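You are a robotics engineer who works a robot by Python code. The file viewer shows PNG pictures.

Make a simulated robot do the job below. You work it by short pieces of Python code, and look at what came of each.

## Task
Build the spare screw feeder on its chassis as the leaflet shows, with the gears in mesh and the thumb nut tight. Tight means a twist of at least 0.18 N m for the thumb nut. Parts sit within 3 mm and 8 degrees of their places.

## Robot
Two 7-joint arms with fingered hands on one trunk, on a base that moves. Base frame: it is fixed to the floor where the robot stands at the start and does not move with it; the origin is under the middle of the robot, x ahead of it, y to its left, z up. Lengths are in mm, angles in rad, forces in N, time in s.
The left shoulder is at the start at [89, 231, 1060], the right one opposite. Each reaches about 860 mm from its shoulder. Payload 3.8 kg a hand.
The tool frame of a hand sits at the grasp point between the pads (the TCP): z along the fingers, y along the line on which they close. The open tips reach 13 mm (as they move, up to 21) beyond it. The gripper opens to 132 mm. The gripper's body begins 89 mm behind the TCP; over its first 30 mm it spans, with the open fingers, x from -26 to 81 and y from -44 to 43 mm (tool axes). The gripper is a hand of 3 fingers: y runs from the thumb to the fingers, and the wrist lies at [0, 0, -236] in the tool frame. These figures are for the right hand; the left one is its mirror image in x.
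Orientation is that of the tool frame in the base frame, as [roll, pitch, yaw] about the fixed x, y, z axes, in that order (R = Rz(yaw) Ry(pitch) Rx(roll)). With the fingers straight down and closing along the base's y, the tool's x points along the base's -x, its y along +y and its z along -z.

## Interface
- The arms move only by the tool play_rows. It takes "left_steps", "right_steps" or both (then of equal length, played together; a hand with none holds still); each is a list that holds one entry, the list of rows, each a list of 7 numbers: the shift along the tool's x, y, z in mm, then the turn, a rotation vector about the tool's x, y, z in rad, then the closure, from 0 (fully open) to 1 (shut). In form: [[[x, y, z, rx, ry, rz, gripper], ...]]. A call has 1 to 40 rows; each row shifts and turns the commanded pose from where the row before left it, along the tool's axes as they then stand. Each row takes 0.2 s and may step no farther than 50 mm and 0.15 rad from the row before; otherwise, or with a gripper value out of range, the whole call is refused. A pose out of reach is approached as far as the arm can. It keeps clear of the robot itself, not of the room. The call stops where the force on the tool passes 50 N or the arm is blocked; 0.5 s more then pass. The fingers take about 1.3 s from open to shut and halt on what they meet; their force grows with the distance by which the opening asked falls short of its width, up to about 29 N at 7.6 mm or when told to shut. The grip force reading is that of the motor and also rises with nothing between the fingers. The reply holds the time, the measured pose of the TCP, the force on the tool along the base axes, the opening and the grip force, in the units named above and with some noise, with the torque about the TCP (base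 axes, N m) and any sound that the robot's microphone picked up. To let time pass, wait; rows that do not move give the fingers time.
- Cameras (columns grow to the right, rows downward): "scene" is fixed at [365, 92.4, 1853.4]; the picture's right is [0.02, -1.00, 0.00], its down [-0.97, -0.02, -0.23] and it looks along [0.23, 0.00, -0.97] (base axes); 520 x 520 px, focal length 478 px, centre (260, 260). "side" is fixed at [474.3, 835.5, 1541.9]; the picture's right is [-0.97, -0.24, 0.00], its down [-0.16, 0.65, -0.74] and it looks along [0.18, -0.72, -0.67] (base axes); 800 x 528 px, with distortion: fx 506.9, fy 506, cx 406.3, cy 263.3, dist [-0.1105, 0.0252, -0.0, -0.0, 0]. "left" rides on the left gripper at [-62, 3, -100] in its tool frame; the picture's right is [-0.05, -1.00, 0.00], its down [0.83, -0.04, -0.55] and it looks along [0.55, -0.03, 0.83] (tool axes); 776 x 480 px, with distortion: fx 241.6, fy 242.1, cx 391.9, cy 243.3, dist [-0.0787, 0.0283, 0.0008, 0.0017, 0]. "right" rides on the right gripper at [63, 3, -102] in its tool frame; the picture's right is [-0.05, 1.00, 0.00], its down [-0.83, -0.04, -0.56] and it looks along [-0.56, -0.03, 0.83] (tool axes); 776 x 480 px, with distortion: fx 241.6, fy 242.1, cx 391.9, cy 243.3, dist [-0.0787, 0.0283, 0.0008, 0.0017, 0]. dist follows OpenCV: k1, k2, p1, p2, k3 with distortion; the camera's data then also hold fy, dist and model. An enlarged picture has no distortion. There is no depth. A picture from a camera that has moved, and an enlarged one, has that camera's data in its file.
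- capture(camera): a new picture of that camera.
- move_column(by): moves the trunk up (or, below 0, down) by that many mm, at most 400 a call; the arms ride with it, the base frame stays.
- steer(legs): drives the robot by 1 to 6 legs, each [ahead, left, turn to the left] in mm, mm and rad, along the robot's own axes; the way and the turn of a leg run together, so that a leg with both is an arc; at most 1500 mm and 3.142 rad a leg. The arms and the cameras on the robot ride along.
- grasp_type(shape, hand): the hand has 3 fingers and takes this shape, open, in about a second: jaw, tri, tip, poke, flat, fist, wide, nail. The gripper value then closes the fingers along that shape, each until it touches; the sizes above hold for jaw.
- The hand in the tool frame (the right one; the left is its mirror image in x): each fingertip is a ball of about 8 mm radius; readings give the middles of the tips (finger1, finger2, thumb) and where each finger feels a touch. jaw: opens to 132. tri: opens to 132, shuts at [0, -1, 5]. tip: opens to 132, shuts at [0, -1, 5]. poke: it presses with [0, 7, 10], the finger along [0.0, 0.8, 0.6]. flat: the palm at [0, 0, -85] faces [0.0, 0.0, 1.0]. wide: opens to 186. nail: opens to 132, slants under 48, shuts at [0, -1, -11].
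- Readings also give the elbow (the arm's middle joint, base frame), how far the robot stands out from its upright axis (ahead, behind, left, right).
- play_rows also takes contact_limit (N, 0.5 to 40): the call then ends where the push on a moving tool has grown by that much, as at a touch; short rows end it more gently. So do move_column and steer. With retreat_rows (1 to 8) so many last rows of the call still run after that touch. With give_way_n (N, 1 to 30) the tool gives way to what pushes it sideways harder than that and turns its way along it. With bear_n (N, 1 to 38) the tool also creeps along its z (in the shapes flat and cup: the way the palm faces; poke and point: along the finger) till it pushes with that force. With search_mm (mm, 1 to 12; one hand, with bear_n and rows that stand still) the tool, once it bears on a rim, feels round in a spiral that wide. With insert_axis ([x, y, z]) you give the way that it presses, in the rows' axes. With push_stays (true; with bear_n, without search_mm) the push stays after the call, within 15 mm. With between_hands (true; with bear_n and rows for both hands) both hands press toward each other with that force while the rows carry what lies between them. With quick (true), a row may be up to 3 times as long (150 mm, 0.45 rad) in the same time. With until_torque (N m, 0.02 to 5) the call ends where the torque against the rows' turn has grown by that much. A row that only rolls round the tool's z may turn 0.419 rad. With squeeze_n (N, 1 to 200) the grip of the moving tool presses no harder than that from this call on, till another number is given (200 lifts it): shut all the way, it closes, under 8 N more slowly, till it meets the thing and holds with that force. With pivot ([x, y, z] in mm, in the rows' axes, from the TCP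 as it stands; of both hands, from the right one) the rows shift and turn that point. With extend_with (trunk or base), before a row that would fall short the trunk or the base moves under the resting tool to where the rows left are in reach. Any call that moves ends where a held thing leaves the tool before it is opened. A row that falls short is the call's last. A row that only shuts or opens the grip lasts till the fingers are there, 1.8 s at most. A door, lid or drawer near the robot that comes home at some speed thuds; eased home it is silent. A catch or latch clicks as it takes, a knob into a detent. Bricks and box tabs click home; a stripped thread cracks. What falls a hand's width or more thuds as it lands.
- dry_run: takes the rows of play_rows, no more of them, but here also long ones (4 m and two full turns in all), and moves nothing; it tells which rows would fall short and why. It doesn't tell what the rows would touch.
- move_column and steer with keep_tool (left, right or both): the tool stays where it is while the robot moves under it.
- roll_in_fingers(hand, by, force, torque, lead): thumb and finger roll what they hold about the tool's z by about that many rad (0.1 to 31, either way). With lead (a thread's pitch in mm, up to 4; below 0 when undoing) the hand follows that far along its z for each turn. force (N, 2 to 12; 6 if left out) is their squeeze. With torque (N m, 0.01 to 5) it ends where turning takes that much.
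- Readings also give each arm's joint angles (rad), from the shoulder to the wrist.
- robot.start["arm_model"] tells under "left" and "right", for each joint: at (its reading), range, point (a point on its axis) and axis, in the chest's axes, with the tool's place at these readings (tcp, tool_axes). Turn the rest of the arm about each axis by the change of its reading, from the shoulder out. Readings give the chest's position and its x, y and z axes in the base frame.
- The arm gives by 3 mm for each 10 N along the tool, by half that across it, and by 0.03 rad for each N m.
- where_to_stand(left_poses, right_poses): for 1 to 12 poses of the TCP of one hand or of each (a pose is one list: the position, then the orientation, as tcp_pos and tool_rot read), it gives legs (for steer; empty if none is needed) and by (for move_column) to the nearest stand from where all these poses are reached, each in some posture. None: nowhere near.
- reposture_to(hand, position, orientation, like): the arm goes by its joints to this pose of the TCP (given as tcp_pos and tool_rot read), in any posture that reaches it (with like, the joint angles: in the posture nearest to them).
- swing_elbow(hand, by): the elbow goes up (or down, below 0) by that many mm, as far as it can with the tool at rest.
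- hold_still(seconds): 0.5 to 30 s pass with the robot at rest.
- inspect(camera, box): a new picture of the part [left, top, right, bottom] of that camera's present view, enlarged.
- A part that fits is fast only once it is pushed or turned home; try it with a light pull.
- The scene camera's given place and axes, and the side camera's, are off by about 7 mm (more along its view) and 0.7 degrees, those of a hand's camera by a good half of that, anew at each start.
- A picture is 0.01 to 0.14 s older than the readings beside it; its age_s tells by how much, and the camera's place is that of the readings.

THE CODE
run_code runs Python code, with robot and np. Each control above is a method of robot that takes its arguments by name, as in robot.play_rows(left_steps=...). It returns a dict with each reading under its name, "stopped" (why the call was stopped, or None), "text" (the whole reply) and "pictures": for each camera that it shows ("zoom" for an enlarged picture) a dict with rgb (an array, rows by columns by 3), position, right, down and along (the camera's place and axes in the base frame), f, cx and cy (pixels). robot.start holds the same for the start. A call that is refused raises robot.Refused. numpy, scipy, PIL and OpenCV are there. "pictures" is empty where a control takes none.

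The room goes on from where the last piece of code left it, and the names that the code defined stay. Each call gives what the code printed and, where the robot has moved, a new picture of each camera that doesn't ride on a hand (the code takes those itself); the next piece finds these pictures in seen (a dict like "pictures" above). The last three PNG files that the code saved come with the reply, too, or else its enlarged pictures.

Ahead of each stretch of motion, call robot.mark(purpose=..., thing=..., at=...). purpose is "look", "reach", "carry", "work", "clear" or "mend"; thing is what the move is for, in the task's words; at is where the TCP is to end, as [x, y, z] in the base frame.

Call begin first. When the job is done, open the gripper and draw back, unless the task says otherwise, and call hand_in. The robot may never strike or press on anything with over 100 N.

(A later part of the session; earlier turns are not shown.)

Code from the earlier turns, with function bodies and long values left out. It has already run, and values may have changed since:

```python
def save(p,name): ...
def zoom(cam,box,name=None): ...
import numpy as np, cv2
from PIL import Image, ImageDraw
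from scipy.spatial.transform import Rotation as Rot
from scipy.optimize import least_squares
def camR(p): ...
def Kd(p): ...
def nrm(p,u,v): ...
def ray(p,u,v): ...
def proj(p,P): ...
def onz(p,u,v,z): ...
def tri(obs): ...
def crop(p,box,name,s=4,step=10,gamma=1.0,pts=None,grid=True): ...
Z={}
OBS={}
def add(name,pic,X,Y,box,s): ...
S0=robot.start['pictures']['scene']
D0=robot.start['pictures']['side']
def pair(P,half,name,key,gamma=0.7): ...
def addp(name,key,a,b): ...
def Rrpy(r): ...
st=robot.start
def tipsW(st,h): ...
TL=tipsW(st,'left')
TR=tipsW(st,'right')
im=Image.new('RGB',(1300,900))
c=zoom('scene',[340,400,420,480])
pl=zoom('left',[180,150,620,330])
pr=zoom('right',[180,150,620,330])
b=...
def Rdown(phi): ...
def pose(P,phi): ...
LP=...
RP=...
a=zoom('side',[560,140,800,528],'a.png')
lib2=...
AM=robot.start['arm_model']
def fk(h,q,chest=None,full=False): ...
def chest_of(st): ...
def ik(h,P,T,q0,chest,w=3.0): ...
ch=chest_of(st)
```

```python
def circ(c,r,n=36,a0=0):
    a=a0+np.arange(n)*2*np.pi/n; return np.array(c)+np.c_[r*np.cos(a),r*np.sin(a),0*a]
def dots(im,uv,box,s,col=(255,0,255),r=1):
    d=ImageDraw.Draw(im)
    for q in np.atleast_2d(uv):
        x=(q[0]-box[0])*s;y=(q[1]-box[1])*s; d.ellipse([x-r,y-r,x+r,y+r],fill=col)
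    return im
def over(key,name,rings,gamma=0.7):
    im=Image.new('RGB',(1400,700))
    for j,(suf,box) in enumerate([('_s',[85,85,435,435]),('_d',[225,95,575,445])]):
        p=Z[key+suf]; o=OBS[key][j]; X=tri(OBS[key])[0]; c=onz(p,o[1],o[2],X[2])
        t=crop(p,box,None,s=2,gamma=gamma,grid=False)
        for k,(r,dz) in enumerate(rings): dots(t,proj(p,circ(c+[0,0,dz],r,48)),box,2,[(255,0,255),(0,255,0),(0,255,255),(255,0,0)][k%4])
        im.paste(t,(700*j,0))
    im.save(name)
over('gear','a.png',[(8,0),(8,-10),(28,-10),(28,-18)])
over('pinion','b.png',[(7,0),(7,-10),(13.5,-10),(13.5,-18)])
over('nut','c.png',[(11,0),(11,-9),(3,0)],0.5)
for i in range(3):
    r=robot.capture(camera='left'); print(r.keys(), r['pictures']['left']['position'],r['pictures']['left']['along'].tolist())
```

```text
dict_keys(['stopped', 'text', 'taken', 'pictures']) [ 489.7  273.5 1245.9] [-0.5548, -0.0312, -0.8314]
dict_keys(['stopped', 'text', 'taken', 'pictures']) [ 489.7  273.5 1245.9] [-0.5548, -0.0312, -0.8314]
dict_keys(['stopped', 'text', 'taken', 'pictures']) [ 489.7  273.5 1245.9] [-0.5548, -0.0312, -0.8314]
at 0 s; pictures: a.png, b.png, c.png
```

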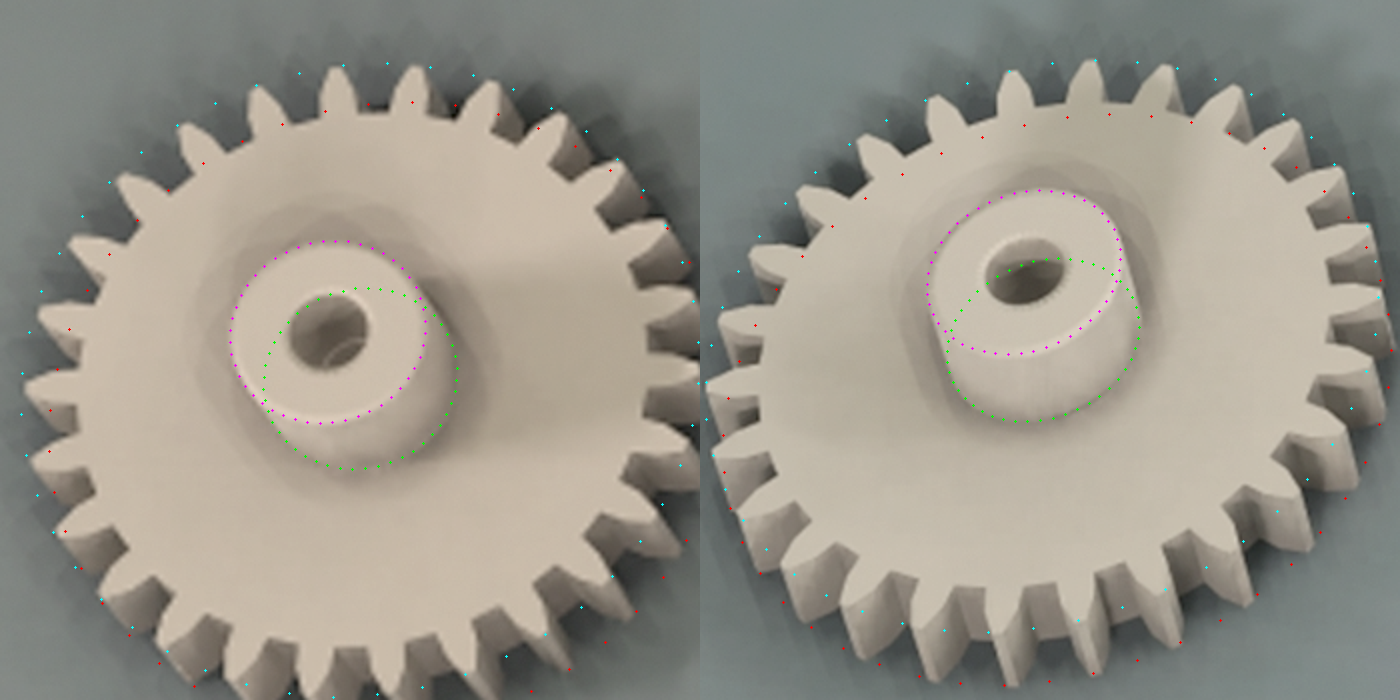

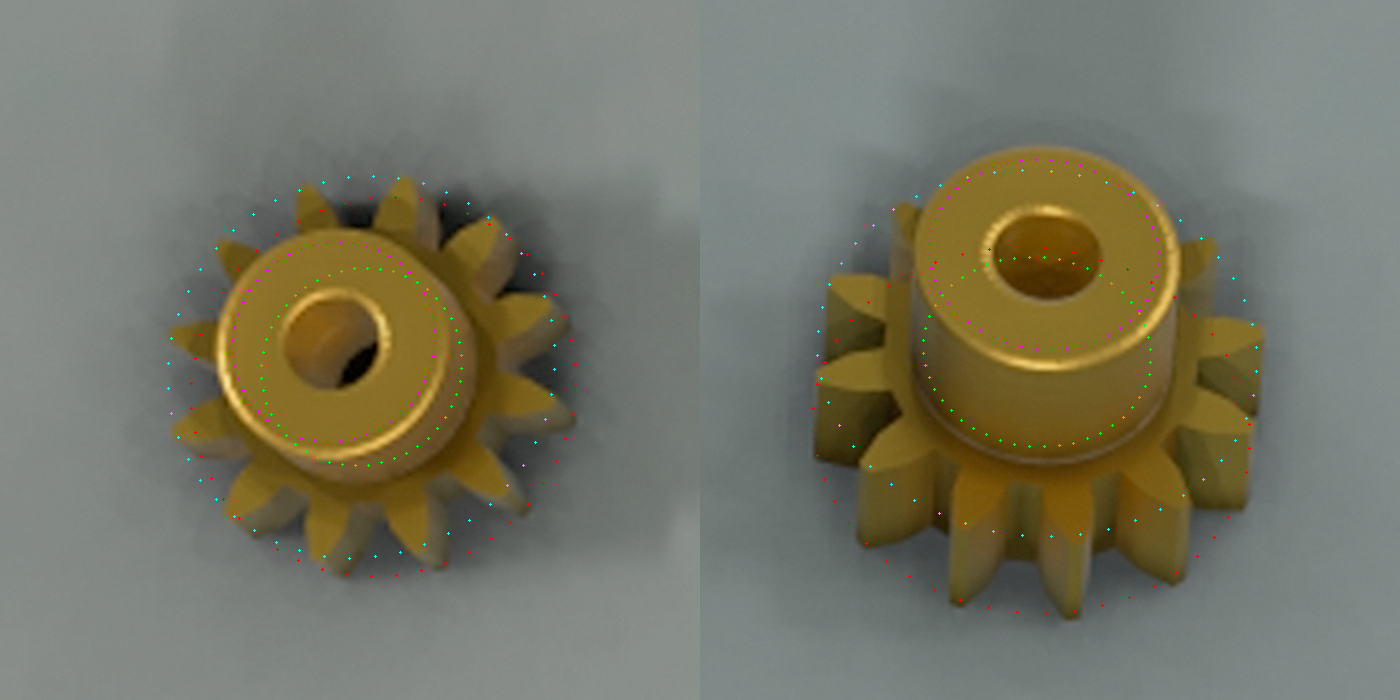

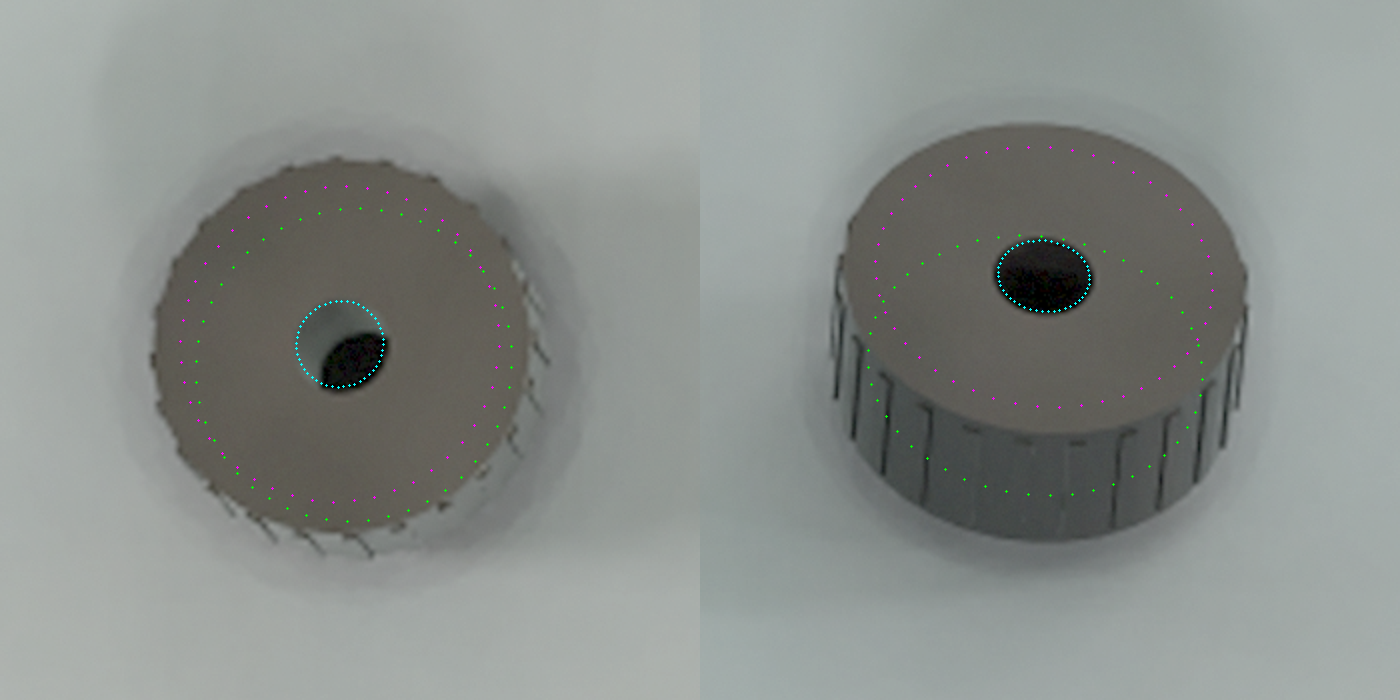

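```python
def chest_at(x,y,th,dz=0):
    c,C=chest_of(robot.start); Rz=Rot.from_euler('z',th).as_matrix()
    return Rz@c+[x,y,dz],Rz@C
chN=chest_at(228,215,-0.155)
def follow(h,q,P0,phi0,P1,phi1,ch,n=10):
    for s in np.linspace(0,1,n+1)[1:]:
        q,e=ik(h,np.array(P0)*(1-s)+np.array(P1)*s,Rdown(phi0*(1-s)+phi1*s),q,ch,w=1.0)
    return q,e
for h,places in [('left',dict(gear=[794,409,805],well=[675,144,850],pinion=[547,306,805],nut=[531,215,805],stud=[692,227,920],org=[942,339,825],tab=[646,280,890],lid=[618,448,805],top=[664,147,940])),('right',dict(hop=[566,-145,820],top=[664,147,900],yel=[548,88,820],rail=[717,-200,800],stud=[692,227,920],red=[766,42,800],blue=[793,-236,810],post=[684,274,910],nut=[531,215,805],pinion=[547,306,805]))]:
    q0=np.array(st[h+'_joint angles']); P0,T0=fk(h,q0,chN)
    for k,P in places.items():
        q,e=follow(h,q0,P0,81,P,81,chN)
        print(h,k,q,round(e,1),fk(h,q,chN,True)[2][3].round(), 'phi range',np.round(81+np.degrees([q[6]-3.0,q[6]+3.0])))
q=np.array(st['left_joint angles']); q[6]+=0.5; print(fk('left',q,ch)[1][:,1])
q=np.array(st['right_joint angles']); q[6]+=0.5; print(fk('right',q,ch)[1][:,1])
```

```text
left gear [ 2.29  1.37 -1.91  1.78 -1.31  1.21 -0.79] 0.0 [ 605.  619. 1139.] phi range [-136.  208.]
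left well [ 2.49  0.76 -1.8   1.82 -1.18  1.19 -0.14] 0.0 [ 653.  425. 1185.] phi range [-99. 245.]
left pinion [ 2.97  0.84 -2.5   2.51 -1.31  0.55  0.07] 13.6 [ 576.  457. 1292.] phi range [-87. 257.]
left nut [ 2.52  0.82 -1.84  2.42 -1.45  1.02  0.43] 0.0 [ 649.  444. 1193.] phi range [-66. 278.]
left stud [ 2.58  1.04 -1.77  1.92 -1.1   1.34 -0.29] 0.0 [ 627.  513. 1212.] phi range [-108.  236.]
left org [ 2.18  0.85 -1.79  0.84 -1.15  1.41 -1.17] 0.0 [ 676.  471. 1098.] phi range [-158.  186.]
left tab [ 2.57  1.22 -1.81  2.21 -1.19  1.27 -0.19] 0.0 [ 609.  567. 1203.] phi range [-102.  242.]
left lid [ 2.4   1.79 -2.01  2.47 -1.53  1.24 -0.47] 0.0 [ 502.  707. 1136.] phi range [-118.  226.]
left top [ 2.64  0.82 -1.73  1.79 -1.02  1.34 -0.19] 0.0 [ 629.  439. 1230.] phi range [-102.  242.]
right hop [ 1.64  1.75 -1.11  2.32  1.7  -1.41 -0.57] 0.0 [ 348. -345. 1101.] phi range [-124.  220.]
right top [ 2.17  0.76 -1.22  1.83  1.77 -1.66 -0.01] 0.0 [ 587. -140. 1104.] phi range [-91. 252.]
right yel [ 1.99  0.97 -1.27  2.38  1.63 -1.54  0.28] 0.0 [ 556. -211. 1064.] phi range [-75. 269.]
right rail [ 1.68  1.41 -1.13  1.66  1.62 -1.51 -0.91] 0.0 [ 442. -316. 1052.] phi range [-143.  201.]
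right stud [ 2.28  0.52 -1.26  1.51  1.78 -1.67 -0.06] 0.0 [ 602.  -56. 1122.] phi range [-94. 250.]
right red [ 1.93  0.86 -1.26  1.55  1.56 -1.56 -0.45] 0.0 [ 572. -186. 1039.] phi range [-117.  227.]
right blue [ 1.78  1.21 -1.14  1.19  1.57 -1.58 -1.17] 0.0 [ 497. -279. 1042.] phi range [-158.  186.]
right post [ 2.32  0.39 -1.3   1.42  1.79 -1.63 -0.02] 0.0 [ 602.  -12. 1122.] phi range [-92. 251.]
right nut [ 2.16  0.54 -1.42  2.15  1.61 -1.44  0.52] 0.0 [ 607.  -72. 1079.] phi range [-61. 282.]
right pinion [ 2.26  0.28 -1.45  1.83  1.67 -1.4   0.45] 0.0 [ 605.   17. 1089.] phi range [-65. 279.]
[-0.48  0.88  0.  ]
[0.48 0.88 0.  ]
at 0 s; pictures: none, as the robot has not moved
```

```python
lib3=r'''
CAMS=['scene','side','left','right']
if 'CAL' not in globals(): CAL={c:np.zeros(6) for c in CAMS}; PT={}; STOP=[0]; SN={}
def zoom(cam,box,name=None):
    r=robot.inspect(camera=cam,box=[float(b) for b in box])
    p=r['pictures']['zoom']; p['cam']=cam; p['stop']=STOP[0]
    if name: save(p,name)
    return p
def cap(cam,name=None):
    p=robot.capture(camera=cam)['pictures'][cam]; p['cam']=cam; p['stop']=STOP[0]
    if name: save(p,name)
    return p
def cor(p,d=None):
    if d is None: d=CAL[p['cam']]+SN.get((p['cam'],p['stop']),0)
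    R=camR(p); q=dict(p); R2=R@Rot.from_rotvec(d[3:]).as_matrix()
    q['position']=np.array(p['position'])+R@d[:3]; q['right'],q['down'],q['along']=R2.T
    return q
def ctri(obs): return tri([(cor(p),u,v) for p,u,v in obs])
SHEET={}
def zoomat(cam,P,half,full=None):
    p0=full or cap(cam); c=cor(p0); H,W=p0['rgb'].shape[:2]
    u,v=proj(c,P); X=(np.array(P)-c['position'])@camR(c)
    h=half*c['f']/X[2]
    if X[2]<=0 or not(2<u<W-2 and 2<v<H-2): return None
    return zoom(cam,[max(0,u-h),max(0,v-h),min(W,u+h),min(H,v+h)])
def peek(items,name='a.png',half=12,gamma=0.7,T=300,cols=4,mark=True):
    # items: (cam, point name) ; tiles centred on the predicted place, ticks each 50 px
    SHEET.clear(); fulls={}; tiles=[]
    for cam,k in items:
        if cam not in fulls: fulls[cam]=cap(cam)
        p=zoomat(cam,PT[k],half,fulls[cam])
        if p is None: print('out of view',cam,k); continue
        c=cor(p); u,v=proj(c,PT[k]); s=T/(2*half*c['f']/np.linalg.norm(PT[k]-c['position']))
        a=(255*(p['rgb']/255.)**gamma).astype(np.uint8)
        M=np.array([[s,0,T/2-s*u+0.5*s-0.5],[0,s,T/2-s*v+0.5*s-0.5]])
        t=Image.fromarray(cv2.warpAffine(a,M,(T,T),flags=cv2.INTER_CUBIC)); d=ImageDraw.Draw(t)
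        if mark:
            for a0,a1 in [((T/2-4,T/2),(T/2+4,T/2)),((T/2,T/2-4),(T/2,T/2+4))]: d.line([a0,a1],fill=(255,0,255))
        d.text((3,3),'%d %s %s'%(len(tiles),cam,k),fill=(255,255,0)); d.rectangle([0,0,T-1,T-1],outline=(0,0,0))
        SHEET[len(tiles)]=(k,p,u,v,s,T,cols); tiles.append(t)
    n=len(tiles); im=Image.new('RGB',(T*min(n,cols),T*(-(-n//cols))))
    for i,t in enumerate(tiles): im.paste(t,(T*(i%cols),T*(i//cols)))
    im.save(name)
def click(d):
    for i,(X,Y) in d.items():
        k,p,u,v,s,T,cols=SHEET[i]
        OBS.setdefault(k,[]).append((p,u+(X-T*(i%cols)-T/2)/s,v+(Y-T*(i//cols)-T/2)/s))
FIX={}; SAMEZ=[]
def ba(verbose=True,thr=1.0):
    names=[k for k in OBS if len(OBS[k])>=2 and k not in FIX]
    stops=sorted({(p['cam'],p['stop']) for k in OBS for p,u,v in OBS[k] if p['cam'] in('left','right')})
    rows=[(k,p,camR(p),np.array(p['position']),nrm(p,u,v)) for k in OBS if (k in names or k in FIX) for p,u,v in OBS[k]]
    idx={k:i for i,k in enumerate(names)}
    for k in names:
        if k not in PT: PT[k]=ctri(OBS[k])[0]
    Rg=np.array([r[2] for r in rows]); Cg=np.array([r[3] for r in rows]); N=np.array([r[4] for r in rows]); N/=np.linalg.norm(N,axis=1)[:,None]
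    ci=np.array([CAMS.index(r[1]['cam']) for r in rows]); si=np.array([stops.index((r[1]['cam'],r[1]['stop'])) if r[1]['cam'] in('left','right') else -1 for r in rows])
    pi=np.array([idx.get(r[0],-1) for r in rows]); FP=np.array([FIX[r[0]][0] if r[0] in FIX else np.zeros(3) for r in rows])
    sg=np.array([FIX[r[0]][1] if r[0] in FIX else 0.3 for r in rows])
    ns=len(stops); sc=np.array([1,1,1,1e-3,1e-3,1e-3])
    pr=np.array([[5,5,9,9,9,9],[5,5,9,9,9,9],[3,3,4,5,5,5],[3,3,4,5,5,5.]]); ps=np.array([.25,.25,.25,1,1,1.])
    def un(x): return x[:24].reshape(4,6),x[24:24+6*ns].reshape(ns,6),x[24+6*ns:].reshape(-1,3)
    def err(x):
        c,s,P=un(x); d=(c[ci]+np.vstack([s,np.zeros(6)])[si])*sc
        X=np.where(pi[:,None]>=0,P[pi],FP)
        Y=np.einsum('nij,ni->nj',Rg,X-Cg)-d[:,:3]; Y=Rot.from_rotvec(d[:,3:]).inv().apply(Y)
        return Y-N*np.sum(Y*N,1)[:,None]
    def f(x):
        c,s,P=un(x); ex=[]
        for g,sig in SAMEZ:
            z=np.array([P[idx[k],2]-dz for k,dz in g if k in idx]); ex+=list((z-z.mean())/sig)
        return np.r_[(err(x)/sg[:,None]).ravel(),(c/pr).ravel(),(s/ps).ravel(),ex]
    x0=np.r_[np.array([CAL[c]/sc for c in CAMS]).ravel(),np.array([SN.get(s,np.zeros(6))/sc for s in stops]).ravel(),np.array([PT[k] for k in names]).ravel()]
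    s=least_squares(f,x0,loss='soft_l1',f_scale=2.5,x_scale='jac',max_nfev=40)
    c,sn,P=un(s.x)
    for i,k in enumerate(CAMS): CAL[k]=c[i]*sc
    for i,k in enumerate(stops): SN[k]=sn[i]*sc
    for k in names: PT[k]=P[idx[k]]
    e=np.linalg.norm(err(s.x),axis=1)
    if verbose:
        for i,k in enumerate(CAMS): print(k,c[i])
        print('rms',np.sqrt(np.mean(e**2)).round(2),'big:',[(r[0],r[1]['cam'],r[1]['stop'],round(float(x),1)) for r,x in zip(rows,e) if x>thr])
        if ns: print('stop noise max',np.abs(sn).max(0))
'''
open('lib3.py','w').write(lib3); exec(lib3)
for k,p in Z.items(): p['cam']='scene' if k.endswith('_s') else 'side'; p['stop']=0
for c in CAMS: robot.start['pictures'][c]['cam']=c; robot.start['pictures'][c]['stop']=0
for k in OBS: PT[k]=tri(OBS[k])[0]
peek([('left',k) for k in ['pinion','nut','yh1','h_4','h_3','lc3']]+[('right',k) for k in ['h_1','h_2','h_3','h_4','yh1','blue','red','railH','pinB','pinS','w_br','w_fr']],half=22,T=250,cols=6)
```

```text
out of view left lc3
at 0 s; pictures: a.png
```

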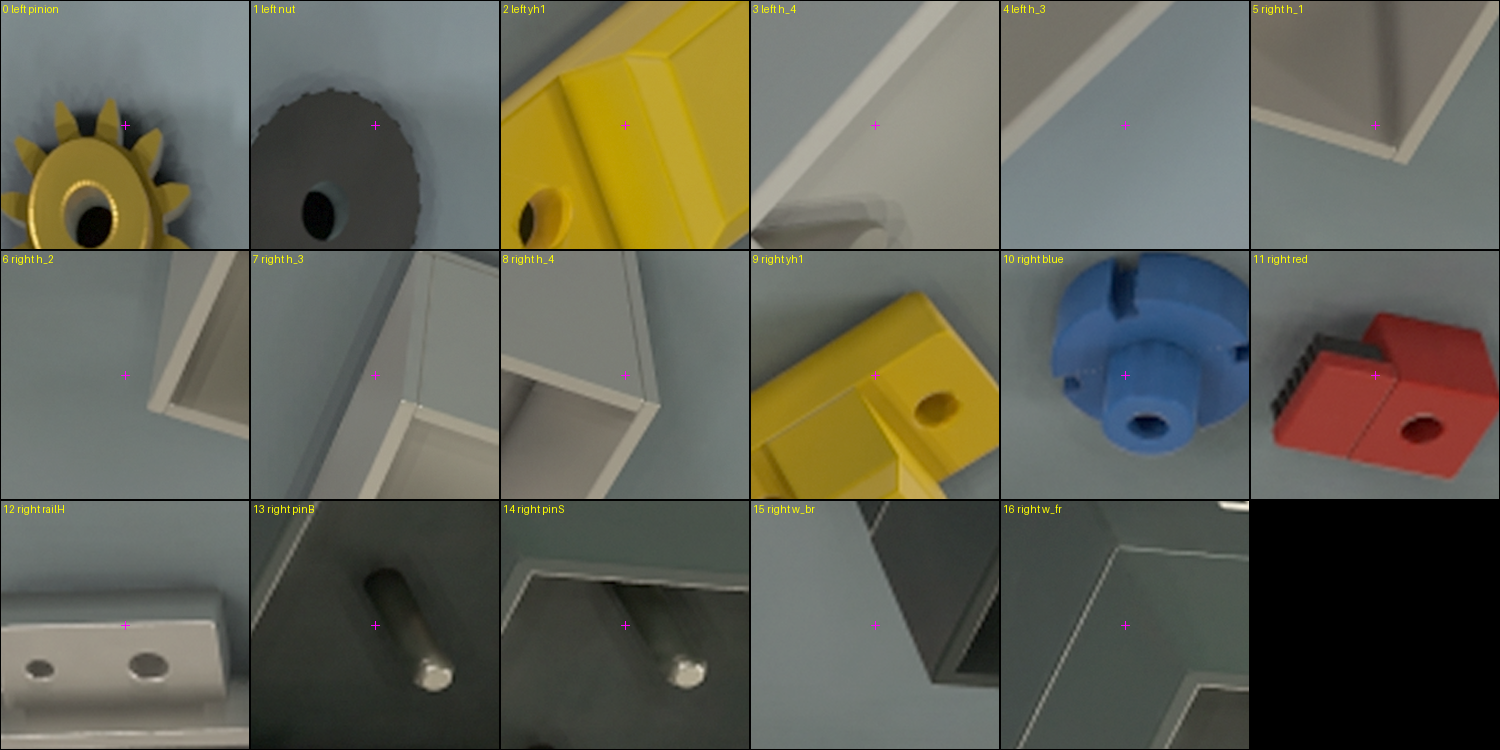

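```python
click({0:(91,213),1:(325,210),2:(545,219),5:(1407,164),6:(147,407),7:(401,402),8:(660,404),9:(937,409),10:(1147,425),11:(1421,429),12:(148,666),13:(435,678),14:(688,674),15:(932,683),16:(1187,673)})
SAMEZ[:]=[([('w_bl',0),('w_br',0),('w_fr',0),('w_fl',0)],0.3),([('gear',18),('pinion',18),('o4b',0),('r2b',0),('yb',0),('blue',22),('red',14)],1.0)]
ba()
for i in range(3): PT['tl%d'%i]=TL[i]; PT['tr%d'%i]=TR[i]
peek([('left','tl0'),('left','tl1'),('left','tl2'),('side','tl0'),('side','tl1'),('right','tr0'),('right','tr1'),('right','tr2'),('scene','tr0'),('scene','tr1')],half=16,T=300,cols=5)
```

```text
scene [-0.11  0.77 -1.12 -0.35 -4.13  4.16]
side [ 3.45  0.16  1.69  1.1  -0.14  2.74]
left [  0.54   0.33 -10.09   2.76   2.1    0.88]
right [ 0.75 -2.49  4.99  2.97 -0.57 -1.07]
rms 0.15 big: []
stop noise max [0.01 0.02 0.03 0.12 0.08 0.04]
at 0 s; pictures: a.png
```

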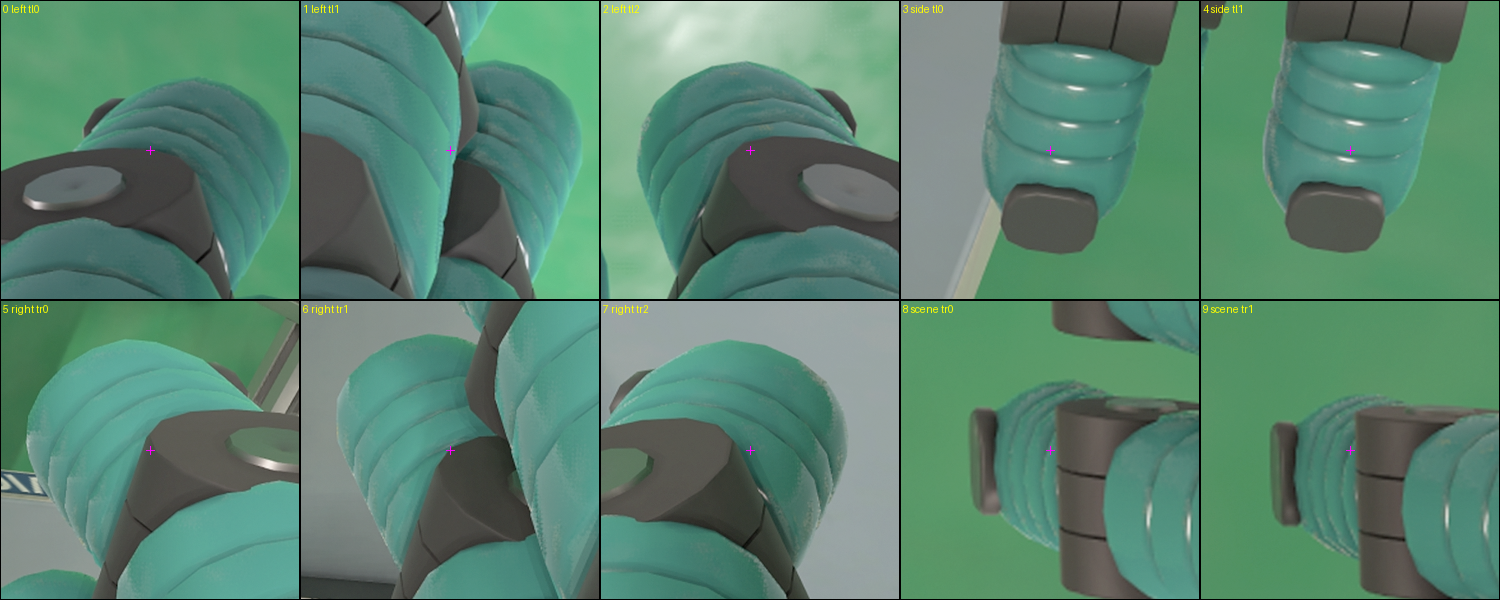

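```python
for k in ['gear','pinion','nut','pinB','pinS','stud','h_1','blue','red','o4b','r2b']: print(k,PT[k])
lib4=r'''
from scipy.interpolate import CubicSpline, PchipInterpolator
if 'ST' not in globals(): ST=dict(robot.start); GR={'left':0.,'right':0.}
def upd(r,hands=('left','right'),quiet=False):
    ST.update({k:v for k,v in r.items() if k!='pictures'}); STOP[0]+=1
    if not quiet:
        print('t',ST['clock'],'stopped:',r['stopped'])
        for h in hands:
            P,R=cur(h); print(' ',h,P,'phi %.1f tilt'%phi_of(R),np.degrees(R[:2,2]),'F',ST[h+'_force'],'T',ST[h+'_ft_torque'],'w',ST[h+'_grip_width'],'gf',ST[h+'_grasp_force'],'q',ST[h+'_joint angles'])
        std=set(robot.start.keys())
        for line in r['text'].split('\n'):
            if line.split(':')[0] not in std: print('  >',line)
    return r
def cur(h): return np.array(ST[h+'_tcp_pos'],float),Rrpy(ST[h+'_tool_rot'])
def phi_of(R): return np.degrees(np.arctan2(R[1,1],R[0,1]))
def wrap(a): return (a+180)%360-180
def clo(w): return float(np.clip(1-w/132.,0,1))
def plan(h,wps,phi=None,g=None,v=40.,w=0.135,n=None,rot=(0,1),gr=(0,1),Rt=None):
    # smooth path from the present pose through wps; phi is the end heading (unwrapped: give dphi via tuple)
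    P0,R0=cur(h); pts=np.array([P0]+[np.array(p,float) for p in wps]); p0=phi_of(R0)
    if phi is None: dphi=0.
    elif isinstance(phi,tuple): dphi=wrap(phi[0]-p0-phi[1])+phi[1]
    else: dphi=wrap(phi-p0)
    tilt0=Rot.from_matrix(Rdown(p0).T@R0).as_rotvec()
    tilt1=np.zeros(3) if Rt is None else np.array(Rt,float)
    d=np.maximum(np.linalg.norm(np.diff(pts,axis=0),axis=1),1e-3); s=np.r_[0,np.cumsum(d**0.75)]; s/=s[-1]
    cs=PchipInterpolator(s,pts); ss=np.linspace(0,1,400); L=np.r_[0,np.cumsum(np.linalg.norm(np.diff(cs(ss),axis=0),axis=1)+1e-9)]
    g0=GR[h]; g1=g0 if g is None else g
    def ease(t,a=0.25):
        t=np.clip(t,0,1); vm=1/(1-a)
        return np.where(t<a,vm*t*t/(2*a),np.where(t>1-a,1-vm*(1-t)**2/(2*a),vm*(t-a/2)))
    for N in ([n] if n else range(1,200)):
        t=np.arange(N+1)/N; P=cs(np.interp(ease(t)*L[-1],L,ss)); e=ease((t-rot[0])/(rot[1]-rot[0]),0.15)
        Rs=[Rdown(p0+dphi*x)@Rot.from_rotvec(tilt0*(1-x)+tilt1*x).as_matrix() for x in e]
        gs=g0+(g1-g0)*np.clip((t-gr[0])/(gr[1]-gr[0]),0,1)
        rows=[list(Rs[i].T@(P[i+1]-P[i]))+list(Rot.from_matrix(Rs[i].T@Rs[i+1]).as_rotvec())+[gs[i+1]] for i in range(N)]
        a=np.array(rows)
        if np.linalg.norm(a[:,:3],axis=1).max()<=v and np.linalg.norm(a[:,3:6],axis=1).max()<=w and np.abs(np.diff(gs)).max()<=0.2: break
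    return [[float(x) for x in r] for r in rows],P
def play(h,rows,quiet=False,**kw):
    r=robot.play_rows(**{h+'_steps':[rows]},**kw); GR[h]=rows[-1][6]; return upd(r,(h,),quiet)
def play2(rl,rr,**kw):
    n=max(len(rl),len(rr)); rl=rl+[[0.]*6+[rl[-1][6]]]*(n-len(rl)); rr=rr+[[0.]*6+[rr[-1][6]]]*(n-len(rr))
    r=robot.play_rows(left_steps=[rl],right_steps=[rr],**kw); GR['left']=rl[-1][6]; GR['right']=rr[-1][6]; return upd(r)
def dry(h,rows): print('dry:',robot.dry_run(**{h+'_steps':[rows]})['text'])
def mark(p,t,at): robot.mark(purpose=p,thing=t,at=[float(round(x,1)) for x in at])
'''
open('lib4.py','w').write(lib4); exec(lib4)
mark('reach','white gear',[693,417,1146])
r=upd(robot.steer(legs=[[212,231,-0.155]]))
print(ST['robot x, y, heading'],ST['chest position'])
```

```text
gear [789.86 411.18 814.53]
pinion [544.15 309.85 815.12]
nut [528.77 218.75 812.77]
pinB [671.62 147.65 857.33]
pinS [633.48 153.89 857.25]
stud [688.27 230.25 917.04]
h_1 [ 624.43 -107.59  853.07]
blue [ 787.19 -229.4   818.78]
red [761.02  46.62 811.44]
o4b [925.62 347.67 796.51]
r2b [754.98  58.59 797.09]
t 3.0 stopped: None
  left [ 696.8  417.1 1146. ] phi 81.1 tilt [-0.04  0.1 ] F [0.4, -0.8, -1.4] T [-0.02, 0.01, -0.03] w 131.8 gf 0.1 q [2.902, 1.443, -1.663, 1.623, -0.93, 2.011, -0.709]
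  right [ 491.2   55.9 1147.1] phi 80.9 tilt [0.01 0.09] F [-1.0, -1.8, 0.6] T [0.0, 0.04, 0.04] w 131.8 gf 0.0 q [2.602, 1.107, -0.867, 1.96, 2.48, -2.011, 0.225]
[229.5, 212.7, -0.157] [279.8, 207.9, 1039.9]
at 3 s; pictures: scene, side
```

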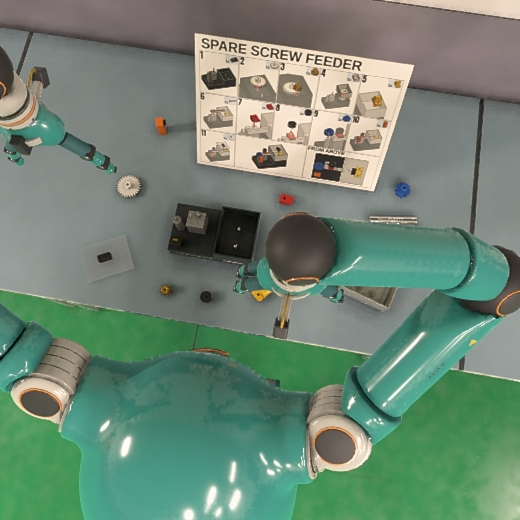

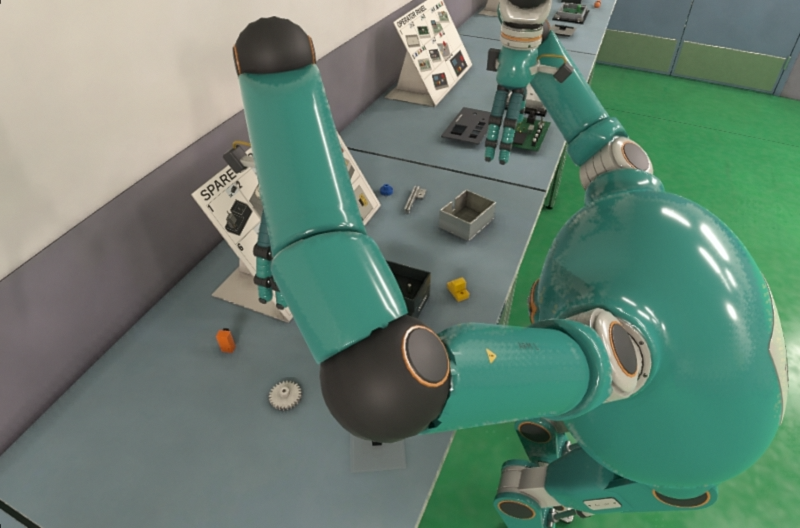

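```python
cap('left','b.png'); cap('right','c.png')
peek([('left',k) for k in ['gear','pinion','nut','pinB','pinS','stud','post','w_br','w_fr','bt_fl','l2','red']]+[('right',k) for k in ['h_1','h_2','h_3','h_4','yh1','blue','red','railH','pinB','pinS','nut','gear']],half=14,T=250,cols=6)
```

```text
at 3 s; pictures: b.png, c.png, a.png
```

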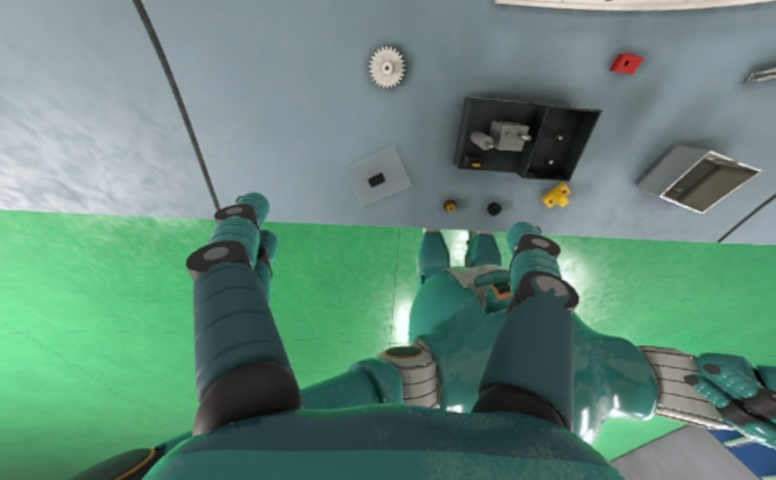

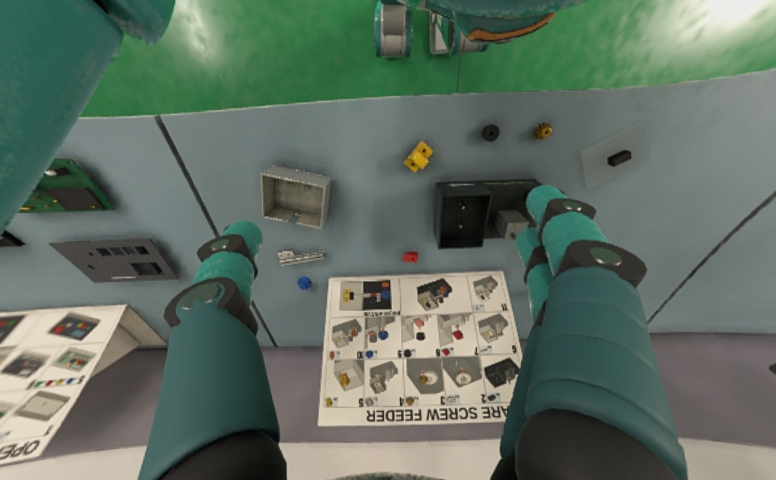

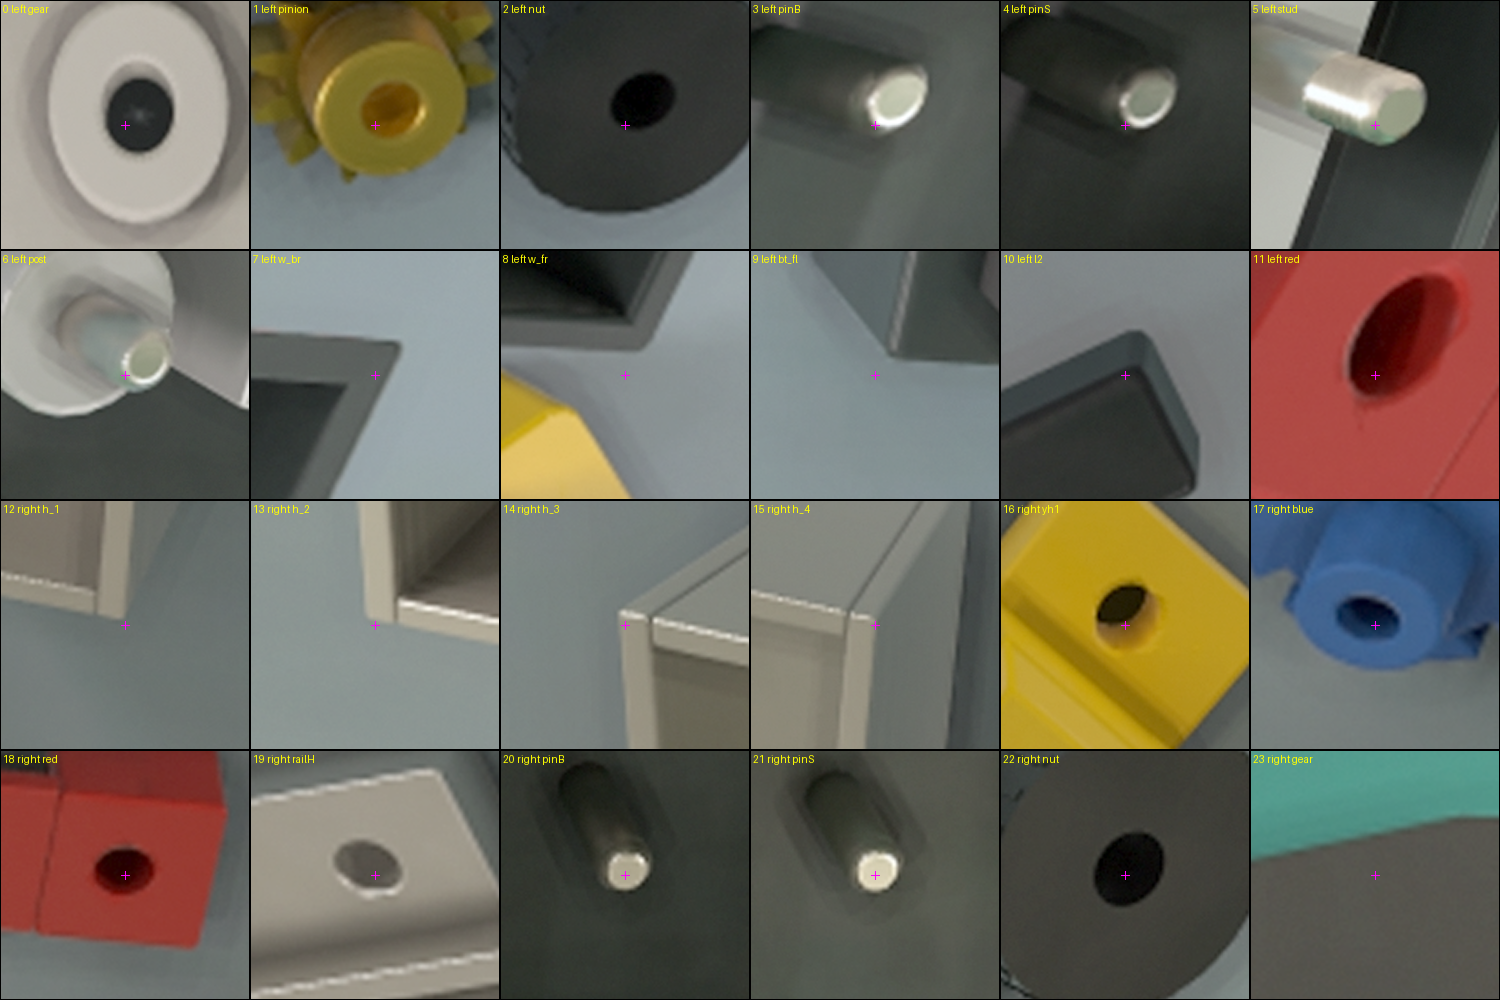

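```python
click({0:(138,109),1:(392,110),2:(643,100),3:(898,97),4:(1148,98),5:(1399,113),6:(146,361),7:(403,343),8:(644,350),9:(889,356),11:(1406,336),12:(125,619),13:(366,619),14:(619,609),15:(875,616),16:(1128,616),17:(1368,618),18:(124,870),19:(368,867),20:(626,871),21:(877,872),22:(1129,869)})
ba()
for k in ['gear','pinion','nut','pinB','pinS','stud','h_1','blue','red','o4b','r2b']: print(k,PT[k])
g=PT['gear']
mark('reach','white gear',g+[0,0,-3])
r=upd(robot.grasp_type(shape='tri',hand='left'),('left',)); print(ST['left_fingertips'])
rows,P=plan('left',[g+[-10,0,150],g+[0,0,60]],phi=81,g=clo(44)); dry('left',rows); print(len(rows))
r=play('left',rows); print(ST['left_fingertips'])
cap('left','b.png')
```

```text
scene [ 1.06  1.19 -1.49 -0.27 -4.7   5.12]
side [ 3.55 -0.58  1.99  1.32  0.47  3.7 ]
left [ -0.82   0.05 -10.72  -0.49   2.79   5.39]
right [-0.48 -2.71  4.93  1.85  0.71 -1.08]
rms 0.16 big: []
stop noise max [0.09 0.11 0.12 1.14 0.85 0.27]
gear [789.47 410.3  815.6 ]
pinion [543.82 309.28 816.17]
nut [528.44 218.16 813.34]
pinB [671.17 146.95 858.11]
pinS [633.08 153.19 858.02]
stud [687.64 229.48 918.13]
h_1 [ 623.71 -108.01  853.95]
blue [ 786.06 -229.69  819.94]
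red [760.23  46.   812.53]
o4b [925.1  346.71 797.62]
r2b [754.28  57.95 798.11]
t 3.9 stopped: None
  left [ 696.6  417.  1146.2] phi 81.1 tilt [-0.04  0.1 ] F [-0.3, -0.3, -1.1] T [0.03, -0.02, 0.02] w 131.8 gf 0.1 q [2.902, 1.443, -1.663, 1.623, -0.93, 2.011, -0.709]
[[-12.0, 74.1, 5.3], [12.6, 74.3, 5.1], [-0.4, -76.2, 3.7]]
dry: every row is in reach
left fingertips at the last pose, as now bent (base frame): [[814.0, 479.0, 870.0], [790.0, 483.0, 870.0], [778.0, 334.0, 872.0]]
10
t 6.4 stopped: None
  left [789.2 409.3 873.4] phi 81.0 tilt [-0.04  0.1 ] F [0.0, 0.1, 0.1] T [0.01, -0.01, 0.0] w 46.2 gf 6.9 q [2.391, 1.429, -1.831, 1.792, -1.25, 1.382, -0.792]
  > left joints allow a turn about the tool's z of: [2.094, -3.84]
[[-12.0, 32.3, 5.0], [12.3, 32.2, 4.9], [-0.3, -31.1, 4.0]]
at 6 s; pictures: scene, side, b.png
```

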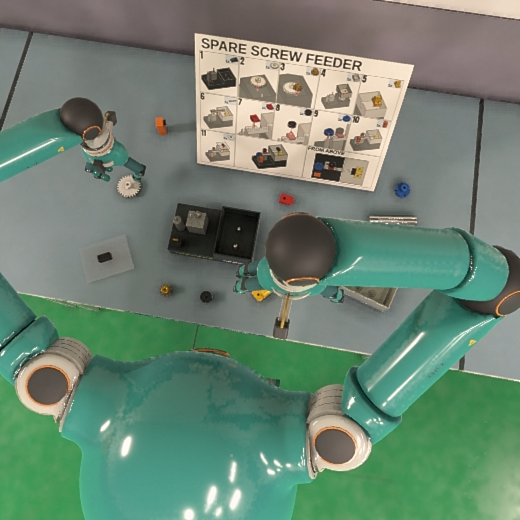

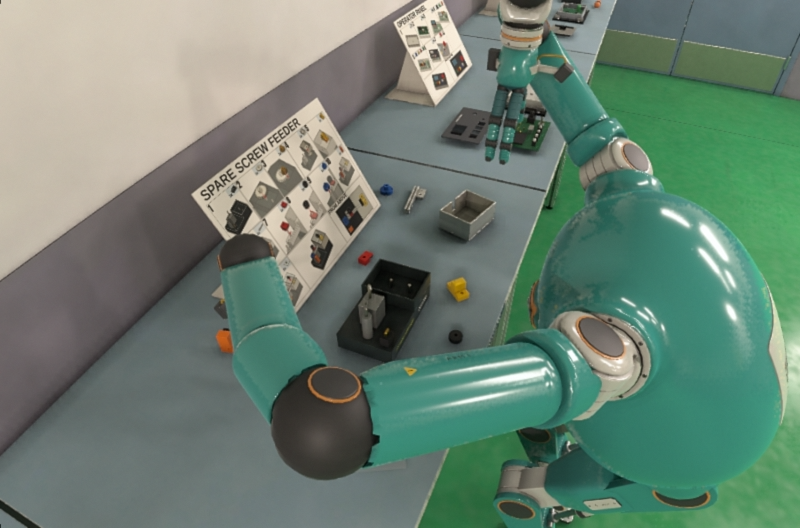

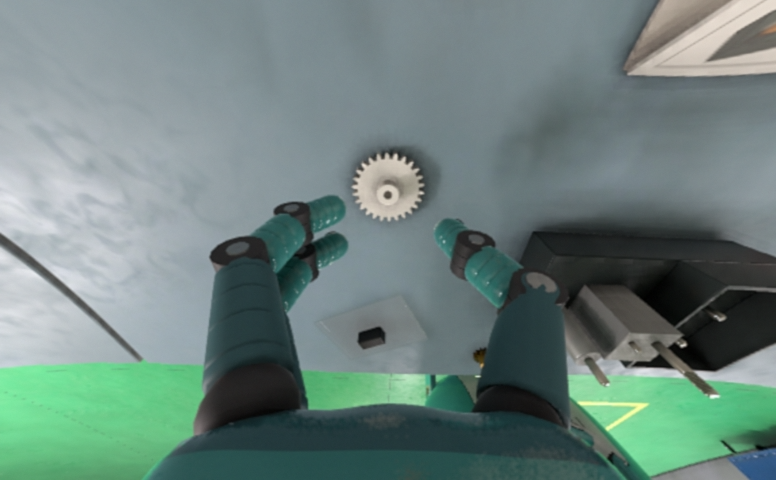

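```python
peek([('left',k) for k in ['gear','stud','post','pinB','bt_bl','k_bl','dowel','l1']],half=12,T=300,cols=4)
P,R=cur('left')
hs=zoomat('scene',P+[0,0,30],90); hl=zoom('left',[190,150,590,400])
crop(hs,[0,0,520,520],'b.png',s=2,step=40,pts=proj(cor(hs),tipsW(ST,'left')))
crop(hl,[0,0,776,480],'c.png',s=1.6,step=40,pts=proj(cor(hl),tipsW(ST,'left')))
```

```text
at 6 s; pictures: a.png, b.png, c.png
```

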